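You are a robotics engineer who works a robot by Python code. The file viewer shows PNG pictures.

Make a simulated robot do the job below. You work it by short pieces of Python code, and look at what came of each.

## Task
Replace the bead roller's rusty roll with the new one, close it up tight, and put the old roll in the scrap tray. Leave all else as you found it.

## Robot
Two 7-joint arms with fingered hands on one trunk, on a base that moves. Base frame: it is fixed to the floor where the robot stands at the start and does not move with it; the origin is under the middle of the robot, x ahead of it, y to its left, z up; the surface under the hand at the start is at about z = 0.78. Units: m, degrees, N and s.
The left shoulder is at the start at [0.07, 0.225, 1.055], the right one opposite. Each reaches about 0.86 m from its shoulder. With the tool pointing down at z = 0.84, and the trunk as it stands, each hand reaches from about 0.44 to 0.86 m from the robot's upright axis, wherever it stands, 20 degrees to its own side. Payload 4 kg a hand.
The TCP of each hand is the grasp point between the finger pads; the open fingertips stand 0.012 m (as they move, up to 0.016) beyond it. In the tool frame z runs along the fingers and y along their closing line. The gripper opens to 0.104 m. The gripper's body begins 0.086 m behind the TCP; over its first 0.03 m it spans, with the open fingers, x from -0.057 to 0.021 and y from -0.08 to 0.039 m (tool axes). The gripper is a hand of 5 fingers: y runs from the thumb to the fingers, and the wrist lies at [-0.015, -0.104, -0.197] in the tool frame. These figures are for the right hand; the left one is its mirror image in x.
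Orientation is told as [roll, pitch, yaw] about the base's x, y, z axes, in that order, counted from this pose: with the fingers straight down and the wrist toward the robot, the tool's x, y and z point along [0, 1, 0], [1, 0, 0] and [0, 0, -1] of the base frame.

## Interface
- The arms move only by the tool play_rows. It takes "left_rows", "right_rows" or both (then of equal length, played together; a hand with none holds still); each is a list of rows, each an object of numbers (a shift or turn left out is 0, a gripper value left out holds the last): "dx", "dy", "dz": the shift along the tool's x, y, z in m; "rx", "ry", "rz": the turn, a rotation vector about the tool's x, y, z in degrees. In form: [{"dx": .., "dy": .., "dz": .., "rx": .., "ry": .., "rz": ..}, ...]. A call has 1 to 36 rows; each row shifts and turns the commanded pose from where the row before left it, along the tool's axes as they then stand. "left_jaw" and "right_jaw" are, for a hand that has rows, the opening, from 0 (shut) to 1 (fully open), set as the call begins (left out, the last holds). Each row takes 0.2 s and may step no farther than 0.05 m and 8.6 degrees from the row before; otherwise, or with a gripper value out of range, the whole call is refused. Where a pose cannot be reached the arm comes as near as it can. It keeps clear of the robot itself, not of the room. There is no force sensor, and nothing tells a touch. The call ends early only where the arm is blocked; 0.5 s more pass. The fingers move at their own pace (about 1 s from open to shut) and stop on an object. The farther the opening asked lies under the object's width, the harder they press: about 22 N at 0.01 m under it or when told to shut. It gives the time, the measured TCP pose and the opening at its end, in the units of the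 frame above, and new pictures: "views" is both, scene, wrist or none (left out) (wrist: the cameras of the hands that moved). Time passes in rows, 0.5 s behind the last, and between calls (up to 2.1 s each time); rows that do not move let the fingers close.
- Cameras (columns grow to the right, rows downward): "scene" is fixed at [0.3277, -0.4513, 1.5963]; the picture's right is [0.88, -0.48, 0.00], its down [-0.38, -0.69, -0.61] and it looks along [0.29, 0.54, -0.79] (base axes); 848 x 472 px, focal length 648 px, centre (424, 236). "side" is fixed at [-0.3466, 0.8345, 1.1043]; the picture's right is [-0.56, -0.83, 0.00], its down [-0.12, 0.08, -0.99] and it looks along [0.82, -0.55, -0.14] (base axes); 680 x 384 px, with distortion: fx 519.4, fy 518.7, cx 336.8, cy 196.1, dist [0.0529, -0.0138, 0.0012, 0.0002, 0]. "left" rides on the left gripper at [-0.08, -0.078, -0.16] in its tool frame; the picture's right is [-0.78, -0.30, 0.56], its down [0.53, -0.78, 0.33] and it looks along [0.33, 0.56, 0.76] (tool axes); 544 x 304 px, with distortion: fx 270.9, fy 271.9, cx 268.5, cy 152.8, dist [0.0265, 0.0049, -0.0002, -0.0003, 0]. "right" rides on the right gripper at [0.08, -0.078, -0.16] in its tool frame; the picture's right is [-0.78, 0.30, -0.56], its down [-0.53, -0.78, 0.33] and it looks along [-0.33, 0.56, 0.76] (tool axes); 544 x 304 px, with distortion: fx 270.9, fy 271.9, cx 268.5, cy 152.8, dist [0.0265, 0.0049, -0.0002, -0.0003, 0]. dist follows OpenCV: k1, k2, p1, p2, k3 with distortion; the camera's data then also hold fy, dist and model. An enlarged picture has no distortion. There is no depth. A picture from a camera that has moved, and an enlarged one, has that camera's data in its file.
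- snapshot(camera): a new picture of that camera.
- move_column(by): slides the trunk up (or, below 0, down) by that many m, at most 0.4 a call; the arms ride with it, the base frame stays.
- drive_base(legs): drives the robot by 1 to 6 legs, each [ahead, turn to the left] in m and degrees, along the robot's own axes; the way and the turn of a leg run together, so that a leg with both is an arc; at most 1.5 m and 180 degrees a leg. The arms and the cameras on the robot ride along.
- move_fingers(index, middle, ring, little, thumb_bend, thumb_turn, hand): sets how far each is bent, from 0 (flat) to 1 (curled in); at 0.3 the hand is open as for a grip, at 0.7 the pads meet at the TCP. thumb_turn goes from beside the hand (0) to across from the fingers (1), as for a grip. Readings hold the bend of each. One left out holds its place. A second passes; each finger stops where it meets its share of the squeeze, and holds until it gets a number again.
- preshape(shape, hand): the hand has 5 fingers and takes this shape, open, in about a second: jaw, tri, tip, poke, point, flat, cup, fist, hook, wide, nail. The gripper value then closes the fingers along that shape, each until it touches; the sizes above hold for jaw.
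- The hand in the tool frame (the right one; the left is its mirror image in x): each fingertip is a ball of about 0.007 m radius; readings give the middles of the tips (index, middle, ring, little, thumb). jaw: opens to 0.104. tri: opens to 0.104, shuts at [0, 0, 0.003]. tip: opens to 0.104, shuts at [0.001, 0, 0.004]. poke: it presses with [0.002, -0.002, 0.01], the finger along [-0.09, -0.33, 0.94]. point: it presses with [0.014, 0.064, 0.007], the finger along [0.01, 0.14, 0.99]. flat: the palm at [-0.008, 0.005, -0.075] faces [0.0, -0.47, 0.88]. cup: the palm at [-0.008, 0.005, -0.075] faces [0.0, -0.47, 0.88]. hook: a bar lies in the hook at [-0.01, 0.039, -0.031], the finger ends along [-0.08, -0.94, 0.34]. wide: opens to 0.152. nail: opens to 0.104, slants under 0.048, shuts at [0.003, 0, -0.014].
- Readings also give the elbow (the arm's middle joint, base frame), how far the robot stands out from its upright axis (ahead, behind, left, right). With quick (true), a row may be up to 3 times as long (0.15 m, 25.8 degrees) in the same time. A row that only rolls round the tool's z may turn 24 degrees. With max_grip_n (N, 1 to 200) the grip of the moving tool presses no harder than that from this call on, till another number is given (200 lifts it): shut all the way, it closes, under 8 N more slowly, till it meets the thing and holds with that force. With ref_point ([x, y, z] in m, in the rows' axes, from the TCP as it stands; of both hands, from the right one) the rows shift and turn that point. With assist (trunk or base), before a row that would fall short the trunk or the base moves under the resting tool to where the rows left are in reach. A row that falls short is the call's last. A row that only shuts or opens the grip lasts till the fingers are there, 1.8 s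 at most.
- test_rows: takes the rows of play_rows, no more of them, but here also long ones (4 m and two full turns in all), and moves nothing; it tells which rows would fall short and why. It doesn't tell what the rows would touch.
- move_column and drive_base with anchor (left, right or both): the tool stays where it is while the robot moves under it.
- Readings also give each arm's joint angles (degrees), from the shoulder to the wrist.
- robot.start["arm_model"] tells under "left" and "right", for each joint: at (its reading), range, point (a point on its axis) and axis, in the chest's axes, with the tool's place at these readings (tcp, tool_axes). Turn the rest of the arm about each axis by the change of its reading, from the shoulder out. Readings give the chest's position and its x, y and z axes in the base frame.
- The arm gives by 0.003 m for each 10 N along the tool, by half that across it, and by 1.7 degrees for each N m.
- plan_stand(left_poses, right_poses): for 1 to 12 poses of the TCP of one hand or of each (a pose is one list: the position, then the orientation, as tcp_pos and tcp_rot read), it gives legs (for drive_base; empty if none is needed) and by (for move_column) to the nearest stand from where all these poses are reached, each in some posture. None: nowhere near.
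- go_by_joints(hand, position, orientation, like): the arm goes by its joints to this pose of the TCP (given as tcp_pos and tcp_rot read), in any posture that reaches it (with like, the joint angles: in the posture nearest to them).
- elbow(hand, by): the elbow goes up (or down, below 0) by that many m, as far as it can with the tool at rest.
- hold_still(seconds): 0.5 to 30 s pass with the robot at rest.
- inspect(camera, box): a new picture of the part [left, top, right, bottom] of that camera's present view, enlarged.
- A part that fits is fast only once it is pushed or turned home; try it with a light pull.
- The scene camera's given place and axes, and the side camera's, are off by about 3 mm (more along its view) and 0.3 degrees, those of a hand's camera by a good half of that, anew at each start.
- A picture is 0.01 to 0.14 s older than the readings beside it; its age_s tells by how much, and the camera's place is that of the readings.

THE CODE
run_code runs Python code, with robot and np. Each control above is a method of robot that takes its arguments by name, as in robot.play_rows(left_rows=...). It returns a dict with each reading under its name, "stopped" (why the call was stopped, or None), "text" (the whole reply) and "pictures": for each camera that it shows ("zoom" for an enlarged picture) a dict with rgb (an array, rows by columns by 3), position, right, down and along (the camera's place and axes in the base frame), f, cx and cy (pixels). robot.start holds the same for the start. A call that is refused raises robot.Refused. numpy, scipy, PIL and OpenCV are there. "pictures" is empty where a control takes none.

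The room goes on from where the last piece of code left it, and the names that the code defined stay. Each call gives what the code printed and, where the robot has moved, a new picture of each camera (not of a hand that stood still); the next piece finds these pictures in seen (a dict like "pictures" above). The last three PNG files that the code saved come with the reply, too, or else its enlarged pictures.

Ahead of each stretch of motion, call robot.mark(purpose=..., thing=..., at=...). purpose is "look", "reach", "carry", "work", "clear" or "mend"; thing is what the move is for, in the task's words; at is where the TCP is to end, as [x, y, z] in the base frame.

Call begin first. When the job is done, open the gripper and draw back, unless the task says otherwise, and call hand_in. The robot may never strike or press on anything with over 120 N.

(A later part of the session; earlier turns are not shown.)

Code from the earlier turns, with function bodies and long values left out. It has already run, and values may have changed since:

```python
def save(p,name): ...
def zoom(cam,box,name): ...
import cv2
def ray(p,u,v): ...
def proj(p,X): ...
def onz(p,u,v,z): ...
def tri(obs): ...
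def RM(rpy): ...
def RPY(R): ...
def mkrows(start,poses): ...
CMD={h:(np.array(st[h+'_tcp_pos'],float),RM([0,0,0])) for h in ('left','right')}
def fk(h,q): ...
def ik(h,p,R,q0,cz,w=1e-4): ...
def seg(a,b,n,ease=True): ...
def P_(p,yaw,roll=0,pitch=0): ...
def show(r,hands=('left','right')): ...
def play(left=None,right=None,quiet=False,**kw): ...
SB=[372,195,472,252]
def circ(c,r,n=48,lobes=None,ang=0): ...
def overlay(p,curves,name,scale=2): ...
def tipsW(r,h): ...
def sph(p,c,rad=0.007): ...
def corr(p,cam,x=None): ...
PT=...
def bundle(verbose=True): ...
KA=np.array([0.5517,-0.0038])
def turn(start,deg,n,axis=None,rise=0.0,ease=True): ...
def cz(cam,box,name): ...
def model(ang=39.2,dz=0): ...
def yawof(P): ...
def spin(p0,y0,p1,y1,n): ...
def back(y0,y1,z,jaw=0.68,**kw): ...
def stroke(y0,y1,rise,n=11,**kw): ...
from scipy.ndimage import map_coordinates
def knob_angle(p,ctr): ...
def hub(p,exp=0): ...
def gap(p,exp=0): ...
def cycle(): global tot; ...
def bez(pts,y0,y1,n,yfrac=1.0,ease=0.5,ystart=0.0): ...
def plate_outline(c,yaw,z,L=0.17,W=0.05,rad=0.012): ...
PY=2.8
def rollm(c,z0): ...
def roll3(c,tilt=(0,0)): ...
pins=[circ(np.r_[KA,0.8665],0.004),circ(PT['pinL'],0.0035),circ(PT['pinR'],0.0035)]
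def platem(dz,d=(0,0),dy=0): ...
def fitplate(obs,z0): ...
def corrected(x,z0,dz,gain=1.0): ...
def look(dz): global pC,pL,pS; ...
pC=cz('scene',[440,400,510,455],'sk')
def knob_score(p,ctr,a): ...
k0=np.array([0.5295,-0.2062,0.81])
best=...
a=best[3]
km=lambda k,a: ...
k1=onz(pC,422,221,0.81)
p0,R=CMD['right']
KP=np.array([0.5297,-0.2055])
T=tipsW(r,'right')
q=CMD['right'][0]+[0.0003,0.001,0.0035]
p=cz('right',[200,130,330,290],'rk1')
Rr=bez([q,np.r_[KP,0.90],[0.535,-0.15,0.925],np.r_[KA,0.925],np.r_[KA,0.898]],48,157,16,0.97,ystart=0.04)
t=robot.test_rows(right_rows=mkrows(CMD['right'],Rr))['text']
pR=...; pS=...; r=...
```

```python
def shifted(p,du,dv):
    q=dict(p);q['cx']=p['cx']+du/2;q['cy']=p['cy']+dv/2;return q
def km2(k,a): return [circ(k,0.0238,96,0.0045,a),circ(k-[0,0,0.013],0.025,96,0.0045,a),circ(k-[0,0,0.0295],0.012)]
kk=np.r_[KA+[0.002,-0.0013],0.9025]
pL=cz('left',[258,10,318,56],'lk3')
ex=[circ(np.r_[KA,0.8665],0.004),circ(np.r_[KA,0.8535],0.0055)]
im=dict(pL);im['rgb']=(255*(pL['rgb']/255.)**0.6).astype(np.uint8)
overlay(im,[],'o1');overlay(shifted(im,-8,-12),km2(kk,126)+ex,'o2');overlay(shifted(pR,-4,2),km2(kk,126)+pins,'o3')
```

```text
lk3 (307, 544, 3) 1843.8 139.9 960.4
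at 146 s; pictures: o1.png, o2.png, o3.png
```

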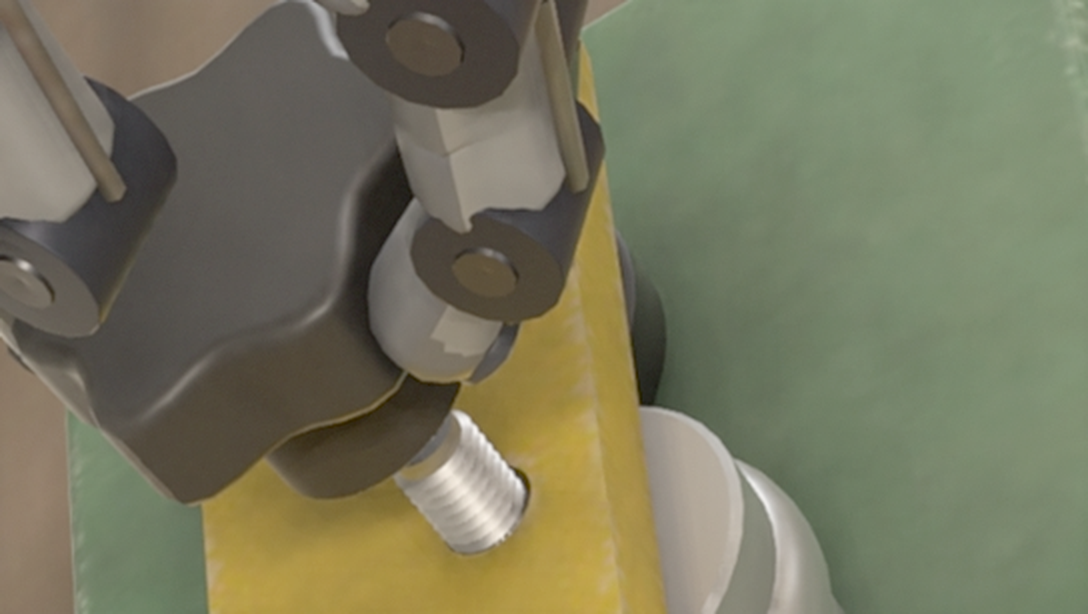

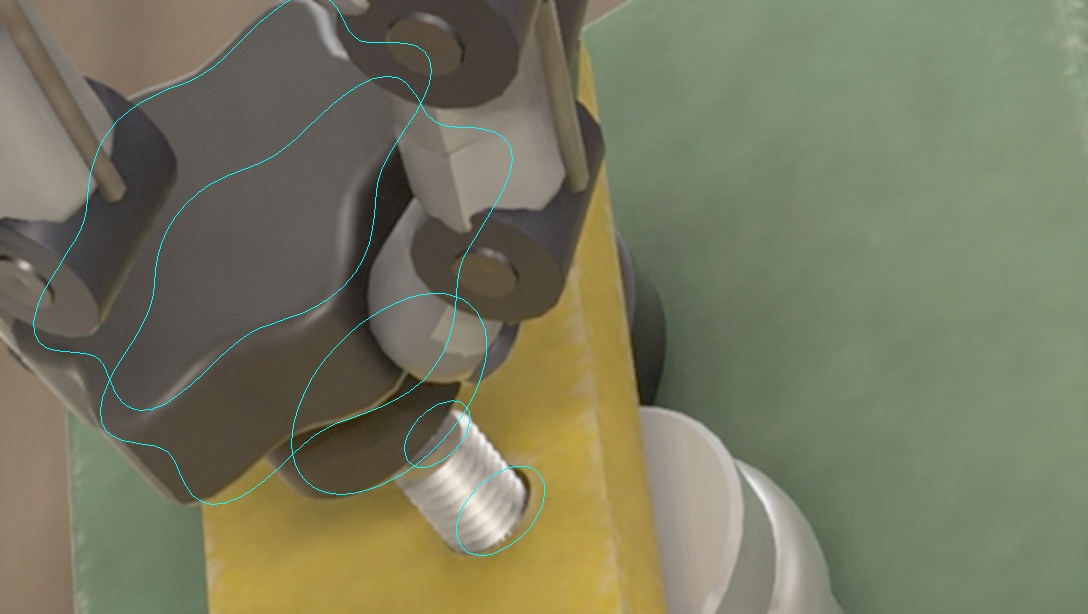

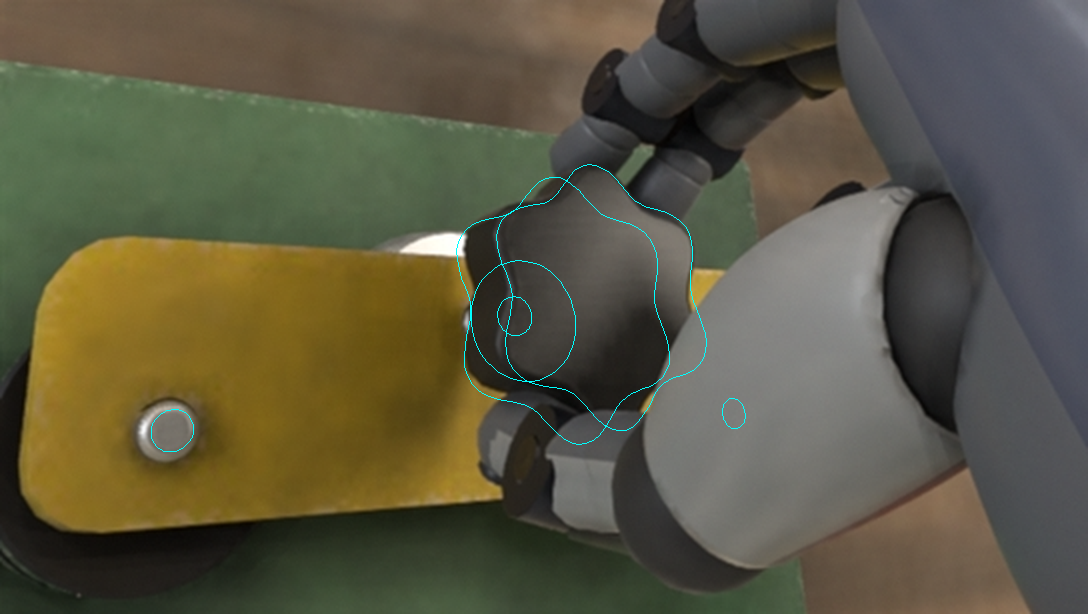

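```python
p0=CMD['right'][0]
r=play(right=seg(CMD['right'],P_(p0+[-0.0020,0.0013,-0.0048],157),3))
def lookk(kk,a=126):
    global pS,pL,pR
    pS=cz('side',[392,198,452,232],'sidek2');pL=cz('left',[258,10,318,56],'lk3');pR=cz('right',[170,130,330,290],'rk2')
    im=dict(pL);im['rgb']=(255*(pL['rgb']/255.)**0.6).astype(np.uint8)
    overlay(pS,km2(kk,a)+ex,'o1');overlay(shifted(im,-19,-10),km2(kk,a)+ex,'o2');overlay(shifted(pR,-4,2),km2(kk,a)+pins,'o3')
lookk(np.r_[KA,0.8977])
```

```text
t 146.5 stopped None
right [0.5487, -0.002, 0.8918] [-0.1, -0.1, 156.9] open 0.0358 err mm [-1.   0.5 -1.4] q [83.2, 0.6, -89.1, 39.3, 118.1, -102.5, -115.7] elb [0.4003, -0.2075, 1.117]
   tips [[0.0091, 0.0249, 0.004], [-0.0097, 0.024, 0.0037], [-0.0251, -0.0054, -0.066], [-0.0366, -0.0055, -0.0704], [0.0002, -0.0285, 0.0033]] [0.56, 0.57, 1.0, 1.0, 0.55, 1.0]
sidek2 (385, 680, 3) 5880.6 -622.4 -21.4
lk3 (307, 544, 3) 1843.8 139.9 960.4
rk2 (307, 544, 3) 525.4 307.5 43.9
at 147 s; pictures: scene, right, side, o1.png, o2.png, o3.png
```

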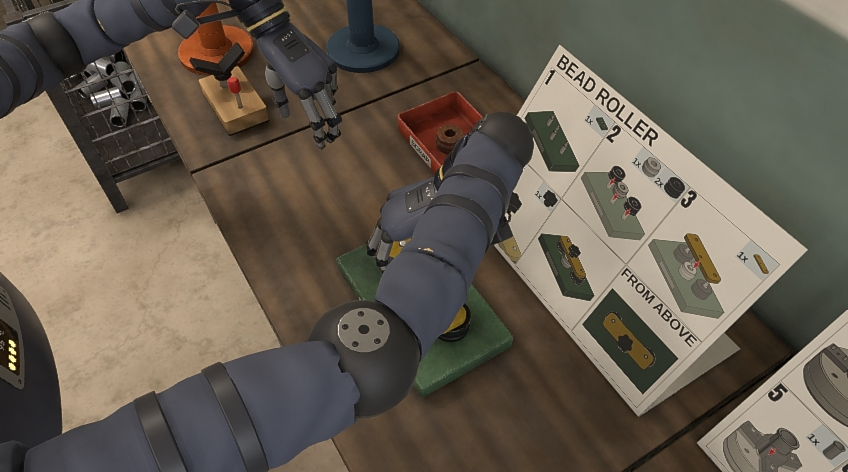

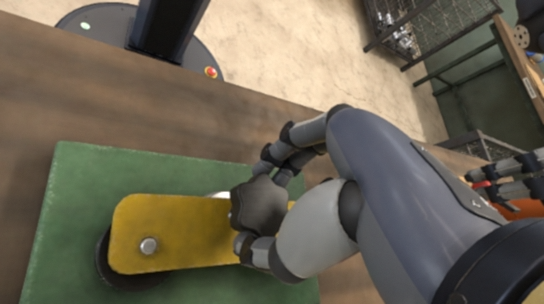

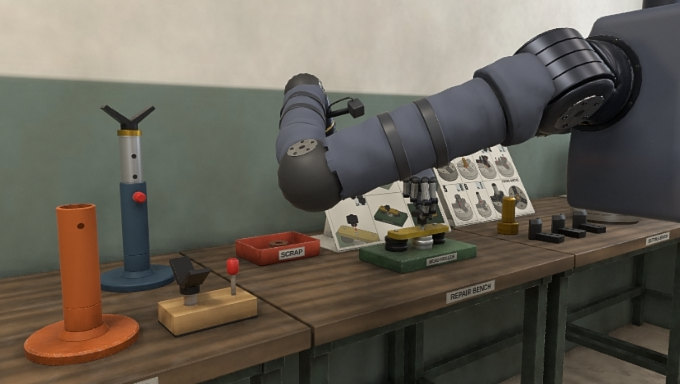

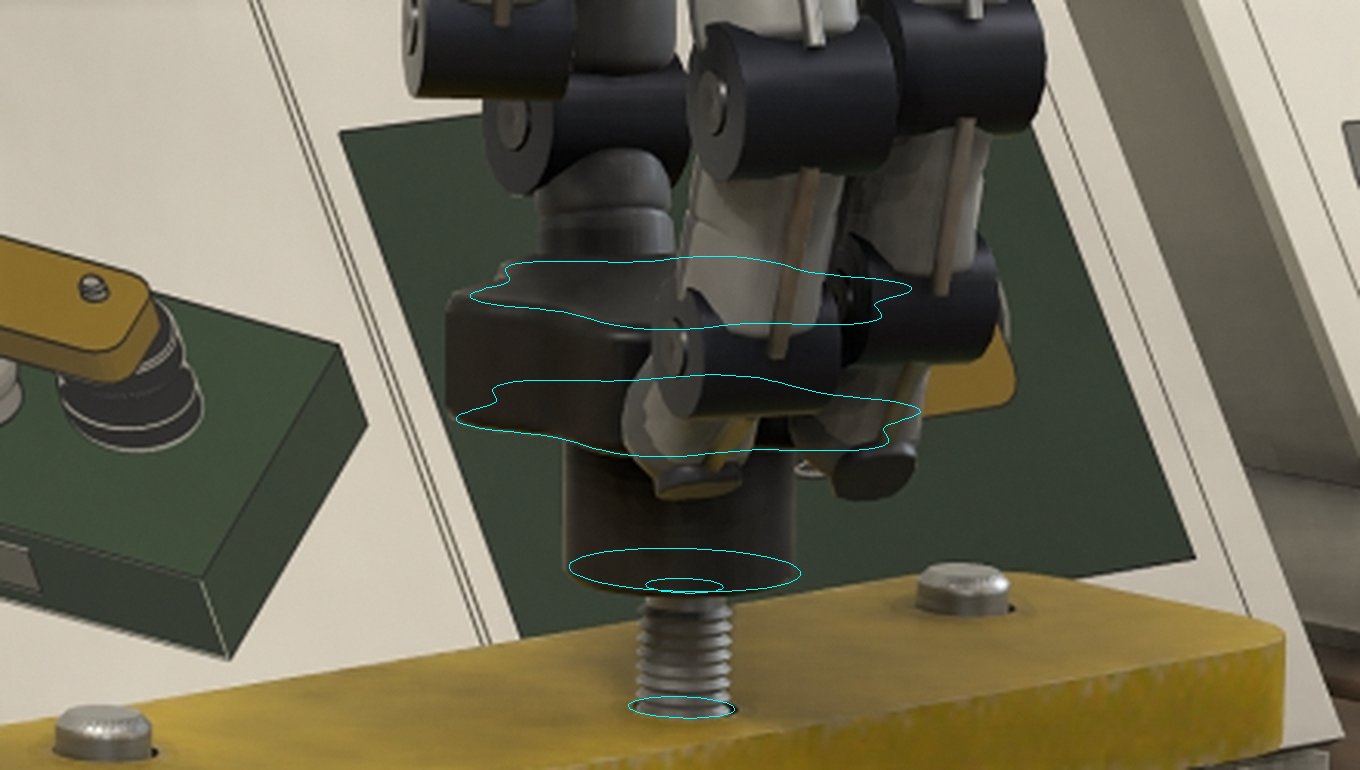

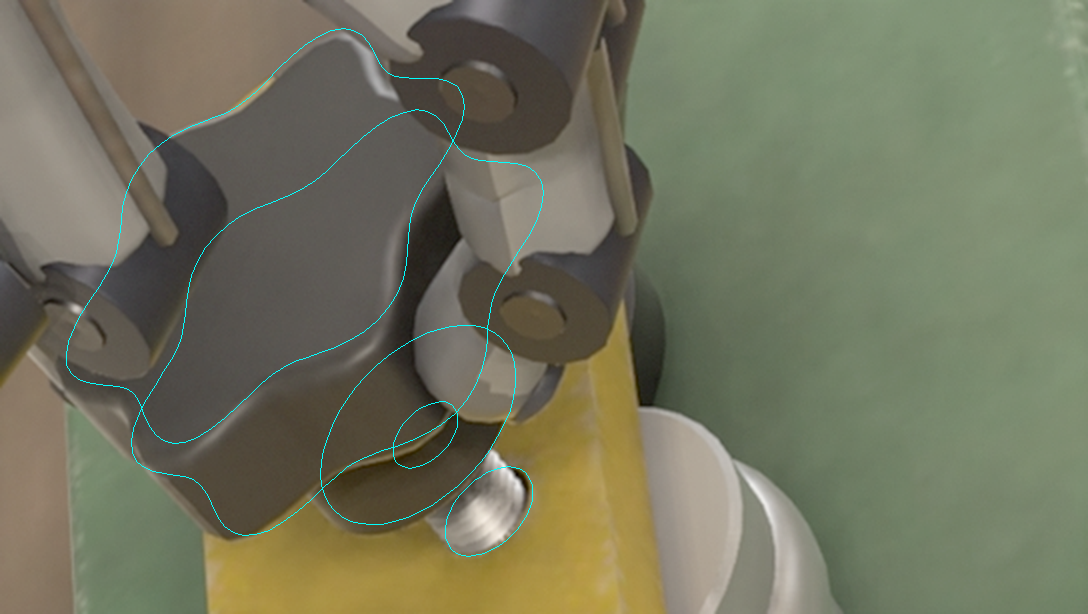

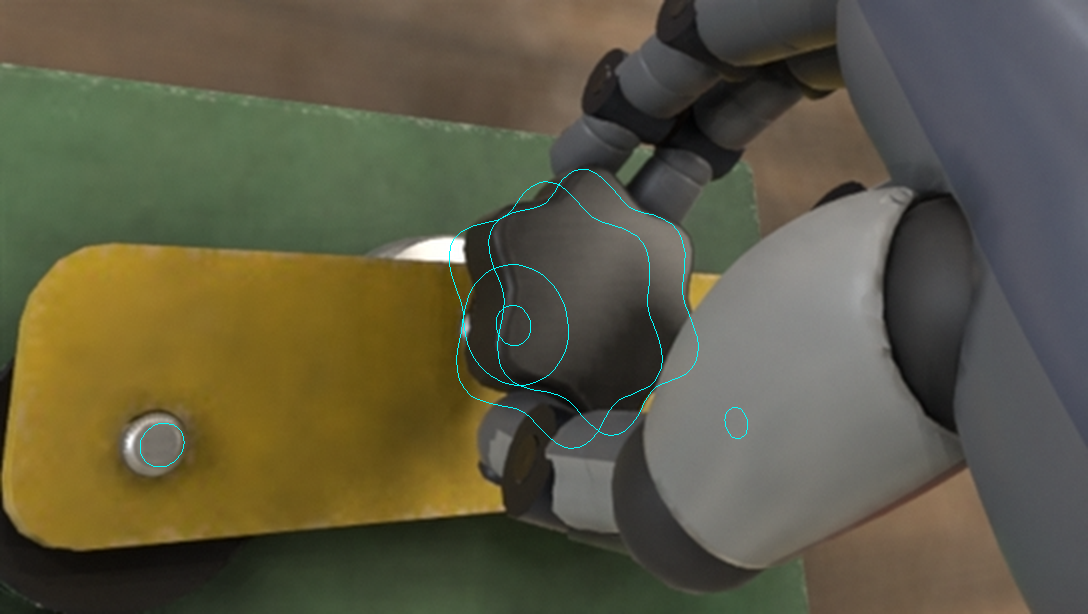

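```python
p0=CMD['right'][0]; q=p0+[0.0005,-0.0009,0]
r=play(right=[P_(q+[0,0,dz],157) for dz in (-0.0005,-0.002,-0.0045,-0.007,-0.009)])
p=cz('side',SB,'side8'); print(gap(p,5))
lookk(np.r_[KA,0.8837+0.006])
```

```text
t 147.9 stopped None
right [0.5496, -0.0034, 0.8844] [-0.1, -0.1, 156.9] open 0.0352 err mm [-0.6  0.   0.2] q [82.4, 0.1, -89.1, 38.0, 117.5, -102.4, -116.8] elb [0.3949, -0.2062, 1.1096]
   tips [[0.0091, 0.0249, 0.004], [-0.0097, 0.024, 0.0037], [-0.0251, -0.0054, -0.066], [-0.0366, -0.0055, -0.0704], [0.0002, -0.0285, 0.0033]] [0.56, 0.57, 1.0, 1.0, 0.55, 1.0]
side8 (385, 680, 3) 3506.3 -233.3 7.7
[6.13 6.27]
sidek2 (385, 680, 3) 5880.6 -622.4 -21.4
lk3 (307, 544, 3) 1843.8 139.9 960.4
rk2 (307, 544, 3) 525.4 307.5 43.9
at 148 s; pictures: scene, right, side, o1.png, o2.png, o3.png
```

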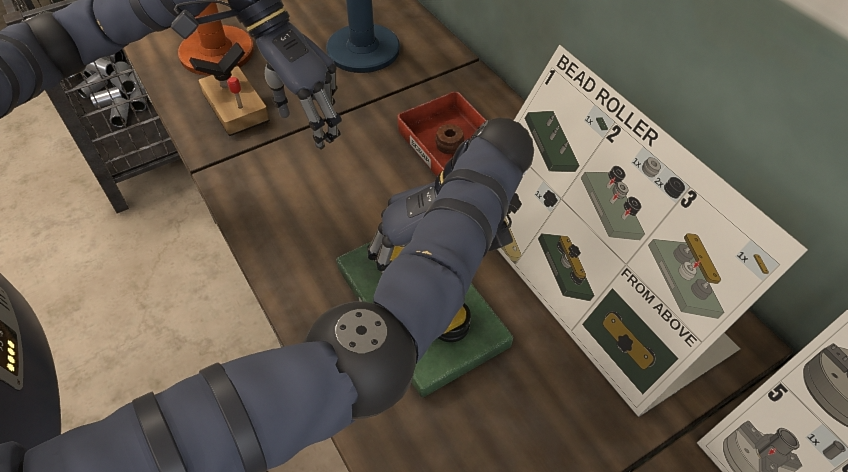

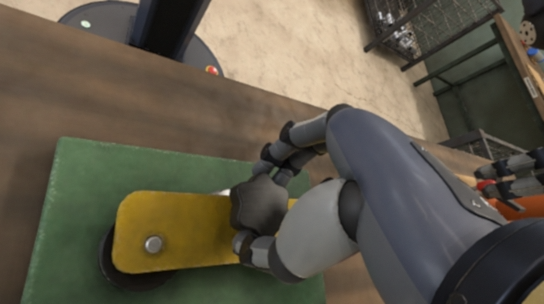

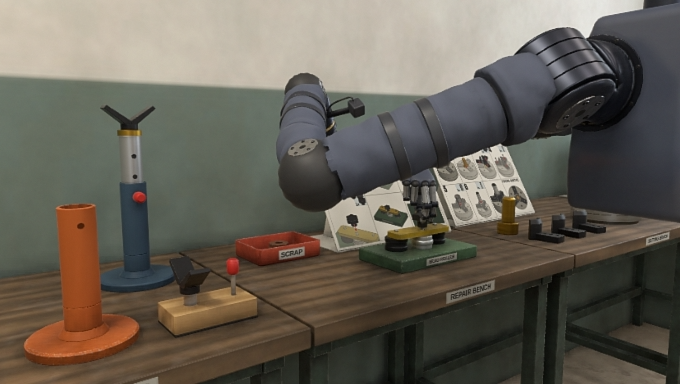

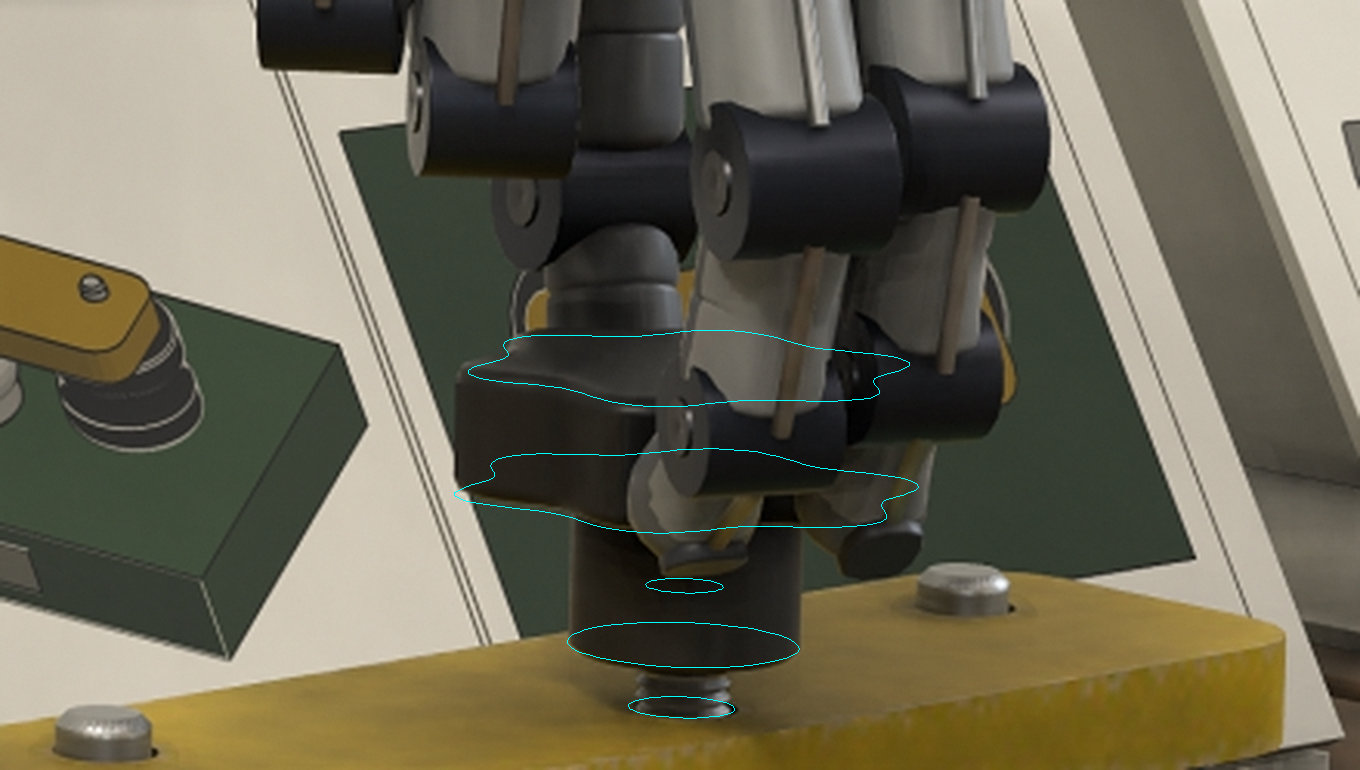

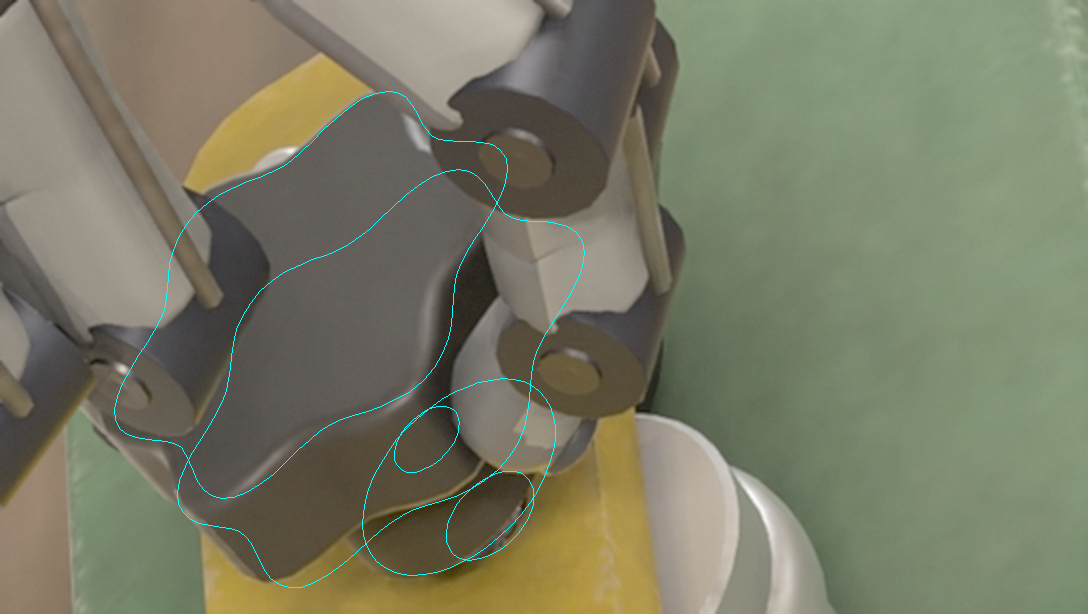

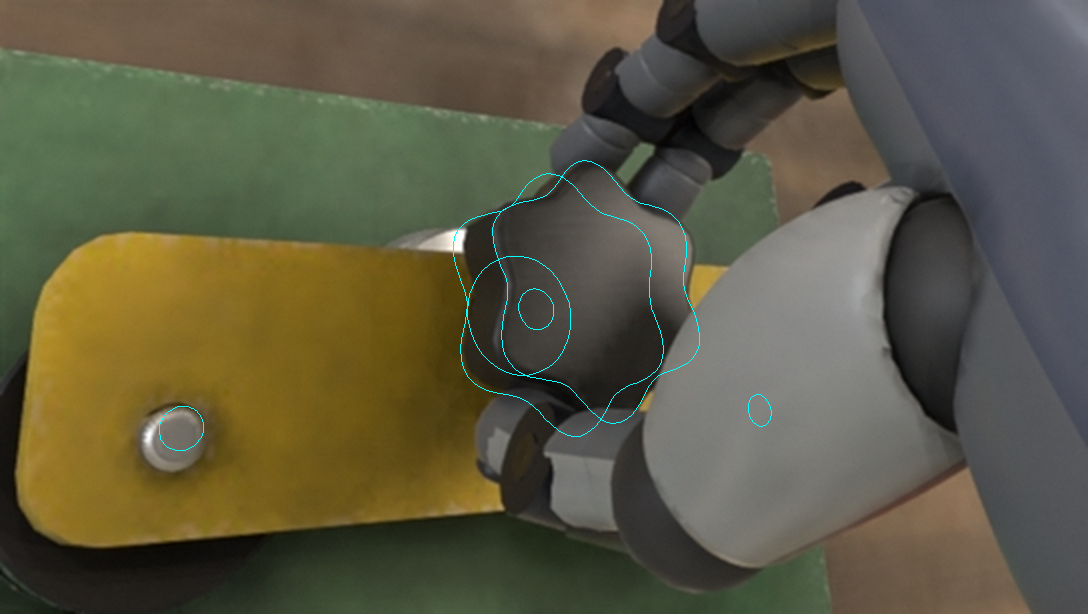

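```python
robot.mark(purpose='work',thing='star knob: screw it down tight',at=[0.5517,-0.0038,0.878])
r=play(right=turn(CMD['right'],-180,12,rise=-0.0015))
p=cz('side',SB,'side8'); print(gap(p,4.5))
p=cz('right',[200,130,330,290],'r8'); a=knob_angle(p,PT['knob']+[0,0,0.0053]); print(a); overlay(p,model(a,0.0053),'r8')
```

```text
t 150.9 stopped None
right [0.5541, -0.0032, 0.8835] [0.6, -0.4, -22.7] open 0.0348 err mm [0.9 1.  0.8] q [86.6, 13.1, -98.7, 96.0, 49.8, -91.9, 108.7] elb [0.3941, -0.2792, 1.1351]
   tips [[0.0091, 0.0249, 0.004], [-0.0097, 0.024, 0.0037], [-0.0251, -0.0054, -0.066], [-0.0366, -0.0055, -0.0704], [-0.0005, -0.0293, 0.003]] [0.56, 0.57, 1.0, 1.0, 0.55, 1.0]
side8 (385, 680, 3) 3506.3 -233.3 7.7
[5.3  5.54]
r8 (307, 544, 3) 525.1 278.7 43.9
4
at 151 s; pictures: scene, right, side, side8.png, r8.png
```

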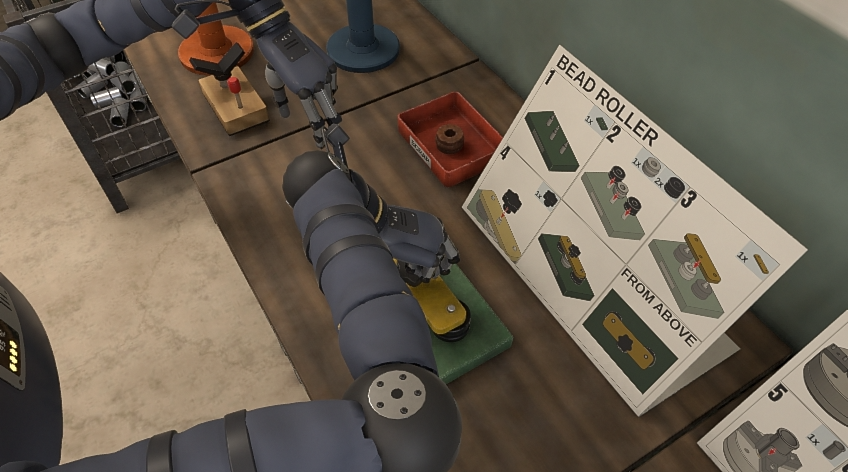

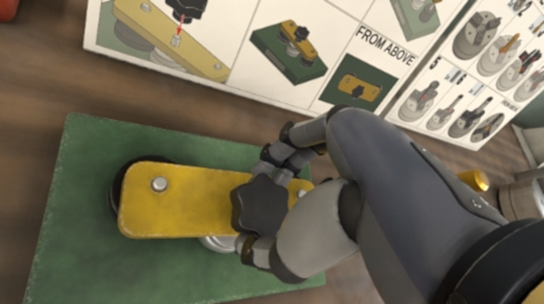

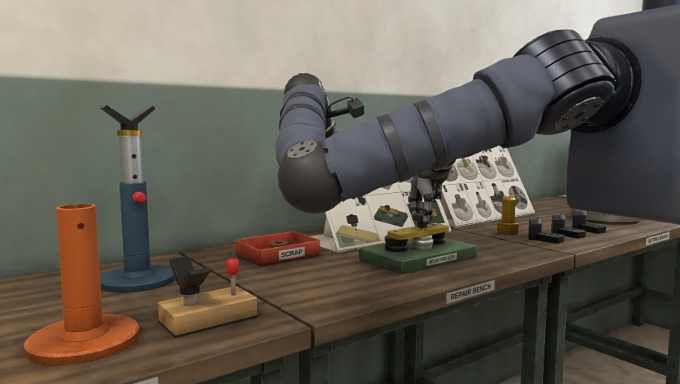

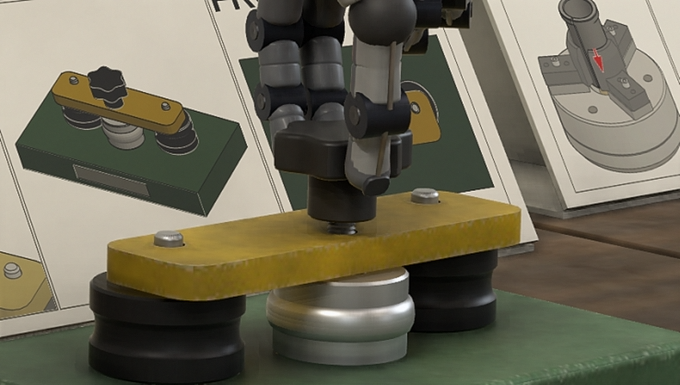

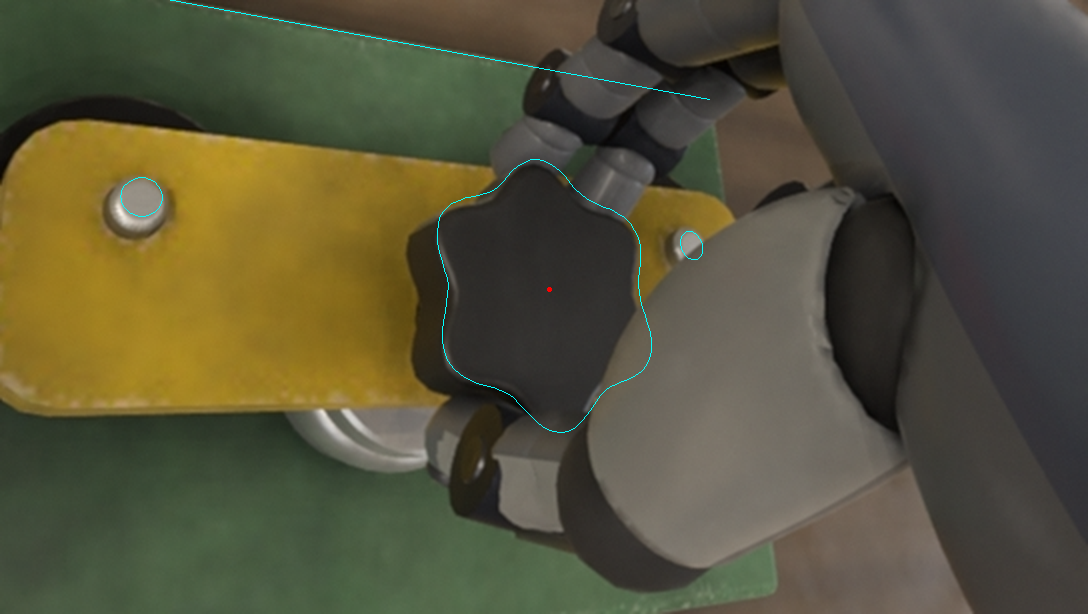

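```python
e=5.28
def cyc_in(y1=-23):
    global e
    back(-23,157,0.8785+e/1000,quiet=True)
    p0=CMD['right'][0]; d=(157-y1)/360*1.5
    r=play(right=[CMD['right']]+spin(p0,157,p0-[0,0,d/1000+0.0003],y1,11),right_jaw=0.0,quiet=True); e-=d
    g=gap(cz('side',SB,'side8'),e-1)
    p=cz('right',[200,130,330,290],'r8'); a=knob_angle(p,PT['knob']+[0,0,e/1000])
    print('expected',round(e,2),'gap',g,'angle',a,r['right_tcp_pos'],r['right_tcp_rot'],r['right_opening'],r['stopped'])
    return abs(g[0]-e)<0.4 and abs((a-(y1+27)+30)%60-30)<10 and not r['stopped']
for i in range(6):
    if not cyc_in(): break
```

```text
side8 (385, 680, 3) 3506.3 -233.3 7.7
r8 (307, 544, 3) 525.1 278.7 43.9
expected 4.53 gap [4.54 4.78] angle 4 [0.5518, -0.0036, 0.8825] [-0.1, -0.1, -23.2] 0.035 None
side8 (385, 680, 3) 3506.3 -233.3 7.7
r8 (307, 544, 3) 525.1 278.7 43.9
expected 3.78 gap [3.78 3.99] angle 7 [0.5525, -0.004, 0.8829] [0.7, -0.1, -23.0] 0.0349 None
side8 (385, 680, 3) 3506.3 -233.3 7.7
r8 (307, 544, 3) 525.1 278.7 43.9
expected 3.03 gap [3.02 3.24] angle 6 [0.5528, -0.0053, 0.8806] [0.2, 0.1, -22.8] 0.035 None
side8 (385, 680, 3) 3506.3 -233.3 7.7
r8 (307, 544, 3) 525.1 278.7 43.9
expected 2.28 gap [2.2  2.42] angle 7 [0.5519, -0.0039, 0.8785] [0.2, 0.0, -23.1] 0.0352 None
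side8 (385, 680, 3) 3506.3 -233.3 7.7
r8 (307, 544, 3) 525.1 278.7 43.9
expected 1.53 gap [1.55 1.68] angle 10 [0.5513, -0.0039, 0.8783] [0.3, -0.2, -23.0] 0.035 None
side8 (385, 680, 3) 3506.3 -233.3 7.7
r8 (307, 544, 3) 525.1 278.7 43.9
expected 0.78 gap [0.6  0.92] angle 11 [0.5517, -0.0053, 0.8773] [0.0, -0.1, -22.9] 0.0333 None
at 200 s; pictures: scene, right, side, side8.png, r8.png
```

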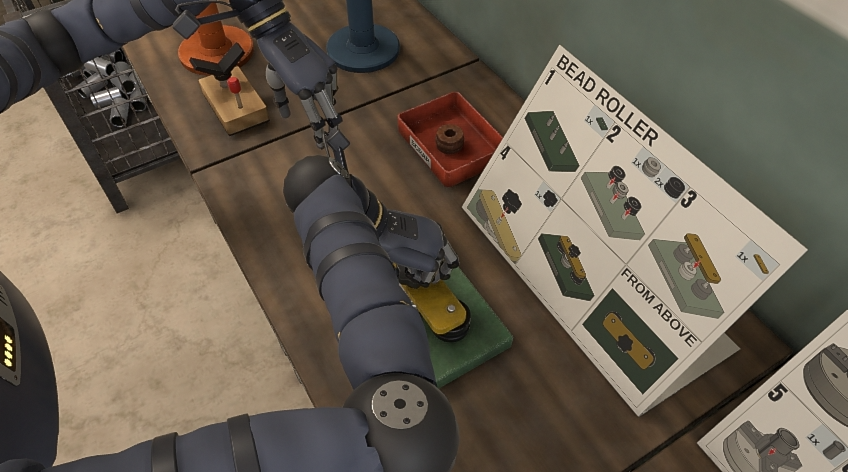

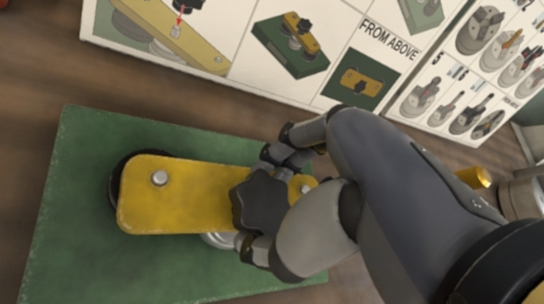

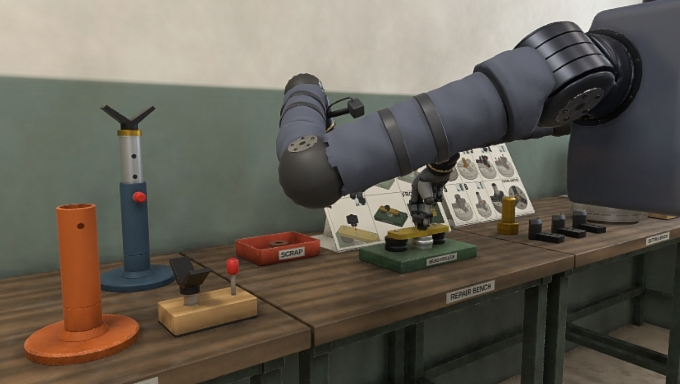

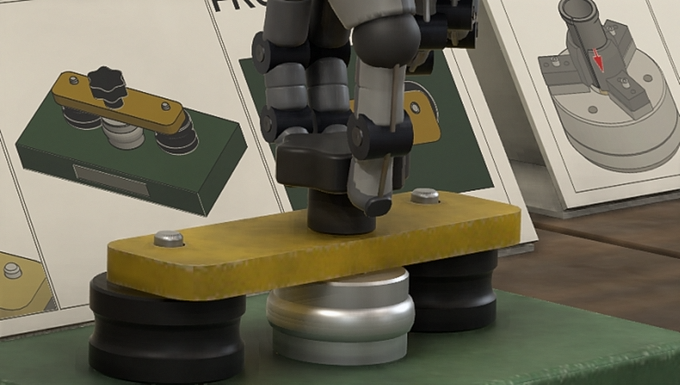

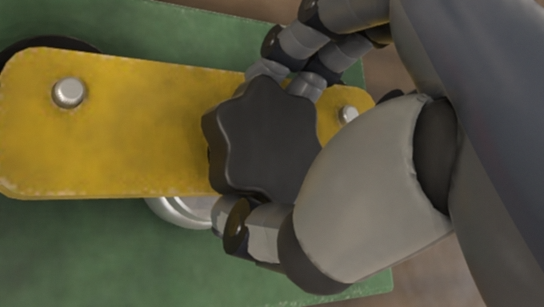

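```python
back(-23,160,0.8795,quiet=True)
p0=CMD['right'][0]
r=play(right=[CMD['right']]+spin(p0,160,p0-[0,0,0.0008],-10,12),right_jaw=0.0)
def state():
    pS=cz('side',SB,'side8'); g=gap(pS,0)
    p=cz('right',[200,130,330,290],'r8'); a=knob_angle(p,PT['knob']); print('gap',g,'angle',a)
    overlay(p,model(a),'r8'); overlay(pS,model(a),'side8')
    pl=cz('left',[258,10,328,66],'lk4'); return a
state()
```

```text
t 208.9 stopped None
right [0.5519, -0.0054, 0.8746] [0.3, 0.1, -10.1] open 0.0355 err mm [ 0.2 -1.6 -4.1] q [79.8, 17.5, -93.7, 99.2, 42.3, -87.3, 95.1] elb [0.3835, -0.3035, 1.1033]
   tips [[0.0094, 0.0265, 0.0039], [-0.008, 0.0261, 0.0041], [-0.025, -0.0038, -0.0658], [-0.0367, -0.0058, -0.0702], [-0.0005, -0.0269, 0.0036]] [0.55, 0.55, 1.0, 1.0, 0.55, 1.0]
side8 (385, 680, 3) 3506.3 -233.3 7.7
r8 (307, 544, 3) 525.1 278.7 43.9
gap [0.06 0.23] angle 18
lk4 (307, 544, 3) 1513.9 135.6 788.5
at 209 s; pictures: scene, right, side, r8.png, side8.png, lk4.png
```

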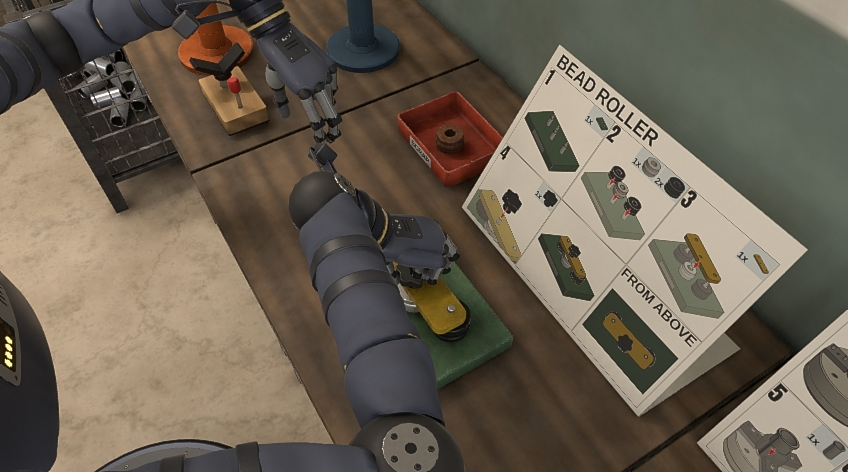

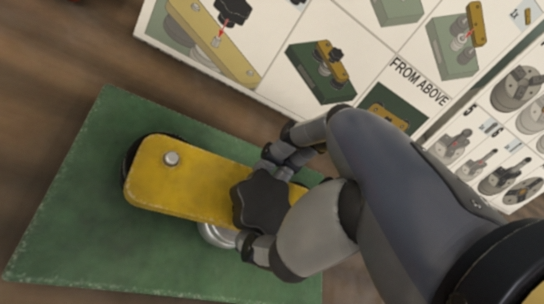

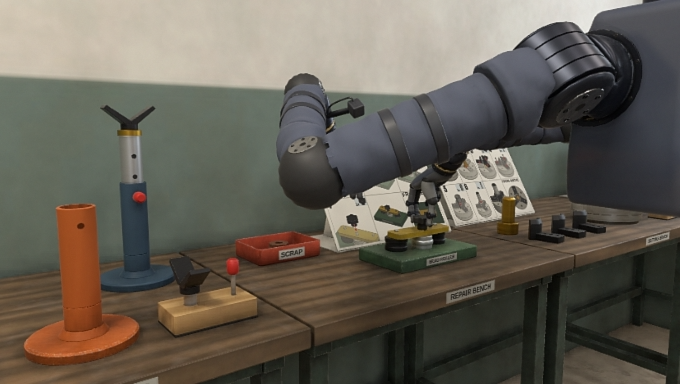

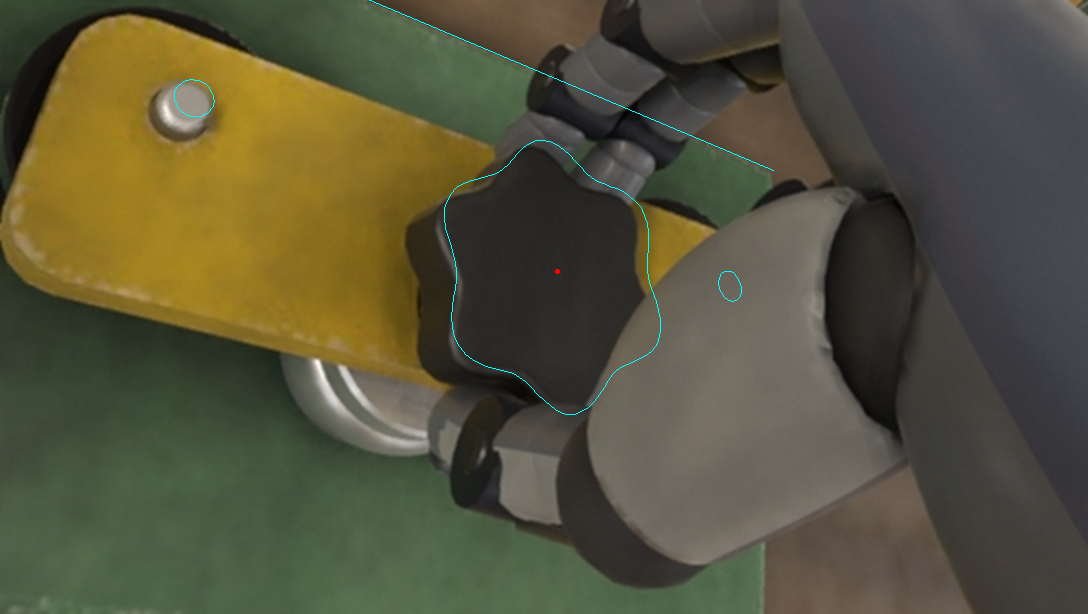

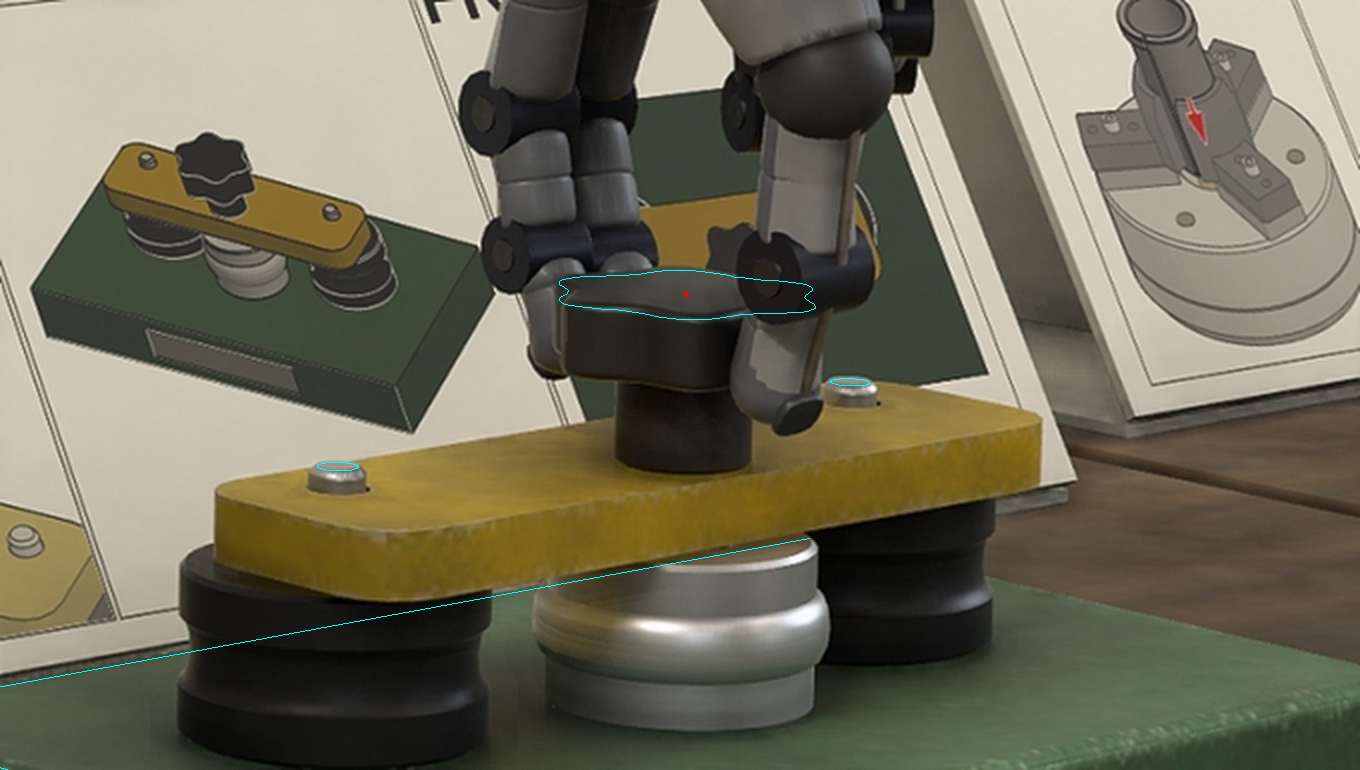

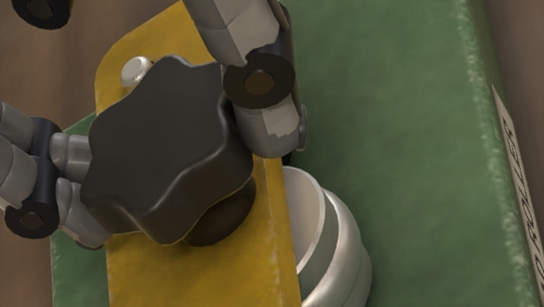

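```python
p0=CMD['right'][0]
ps=spin(p0,-10,p0+[0,0,0.0005],-45,8)
t=robot.test_rows(right_rows=mkrows(CMD['right'],ps))['text'];print(t)
if 'every row' in t:
    r=play(right=ps); state()
```

```text
every row is in reach
right fingertips at the last pose, as now bent (base frame): [[0.576, -0.016, 0.873], [0.564, -0.028, 0.873], [0.531, -0.018, 0.943], [0.521, -0.026, 0.947], [0.532, 0.016, 0.874]]
t 210.9 stopped None
right [0.5511, -0.0036, 0.8765] [0.1, -0.3, -44.9] open 0.0355 err mm [-0.6  0.2 -2.7] q [77.6, 6.5, -90.4, 86.3, 46.3, -108.0, 120.7] elb [0.393, -0.2448, 1.0899]
   tips [[0.0094, 0.0265, 0.0039], [-0.0082, 0.0275, 0.0041], [-0.025, -0.0038, -0.0658], [-0.0367, -0.0058, -0.0702], [-0.0005, -0.0269, 0.0036]] [0.55, 0.55, 1.0, 1.0, 0.55, 1.0]
side8 (385, 680, 3) 3506.3 -233.3 7.7
r8 (307, 544, 3) 525.1 278.7 43.9
gap [-0.04 -0.05] angle 46
lk4 (307, 544, 3) 1513.9 135.6 788.5
at 211 s; pictures: scene, right, side, r8.png, side8.png, lk4.png
```

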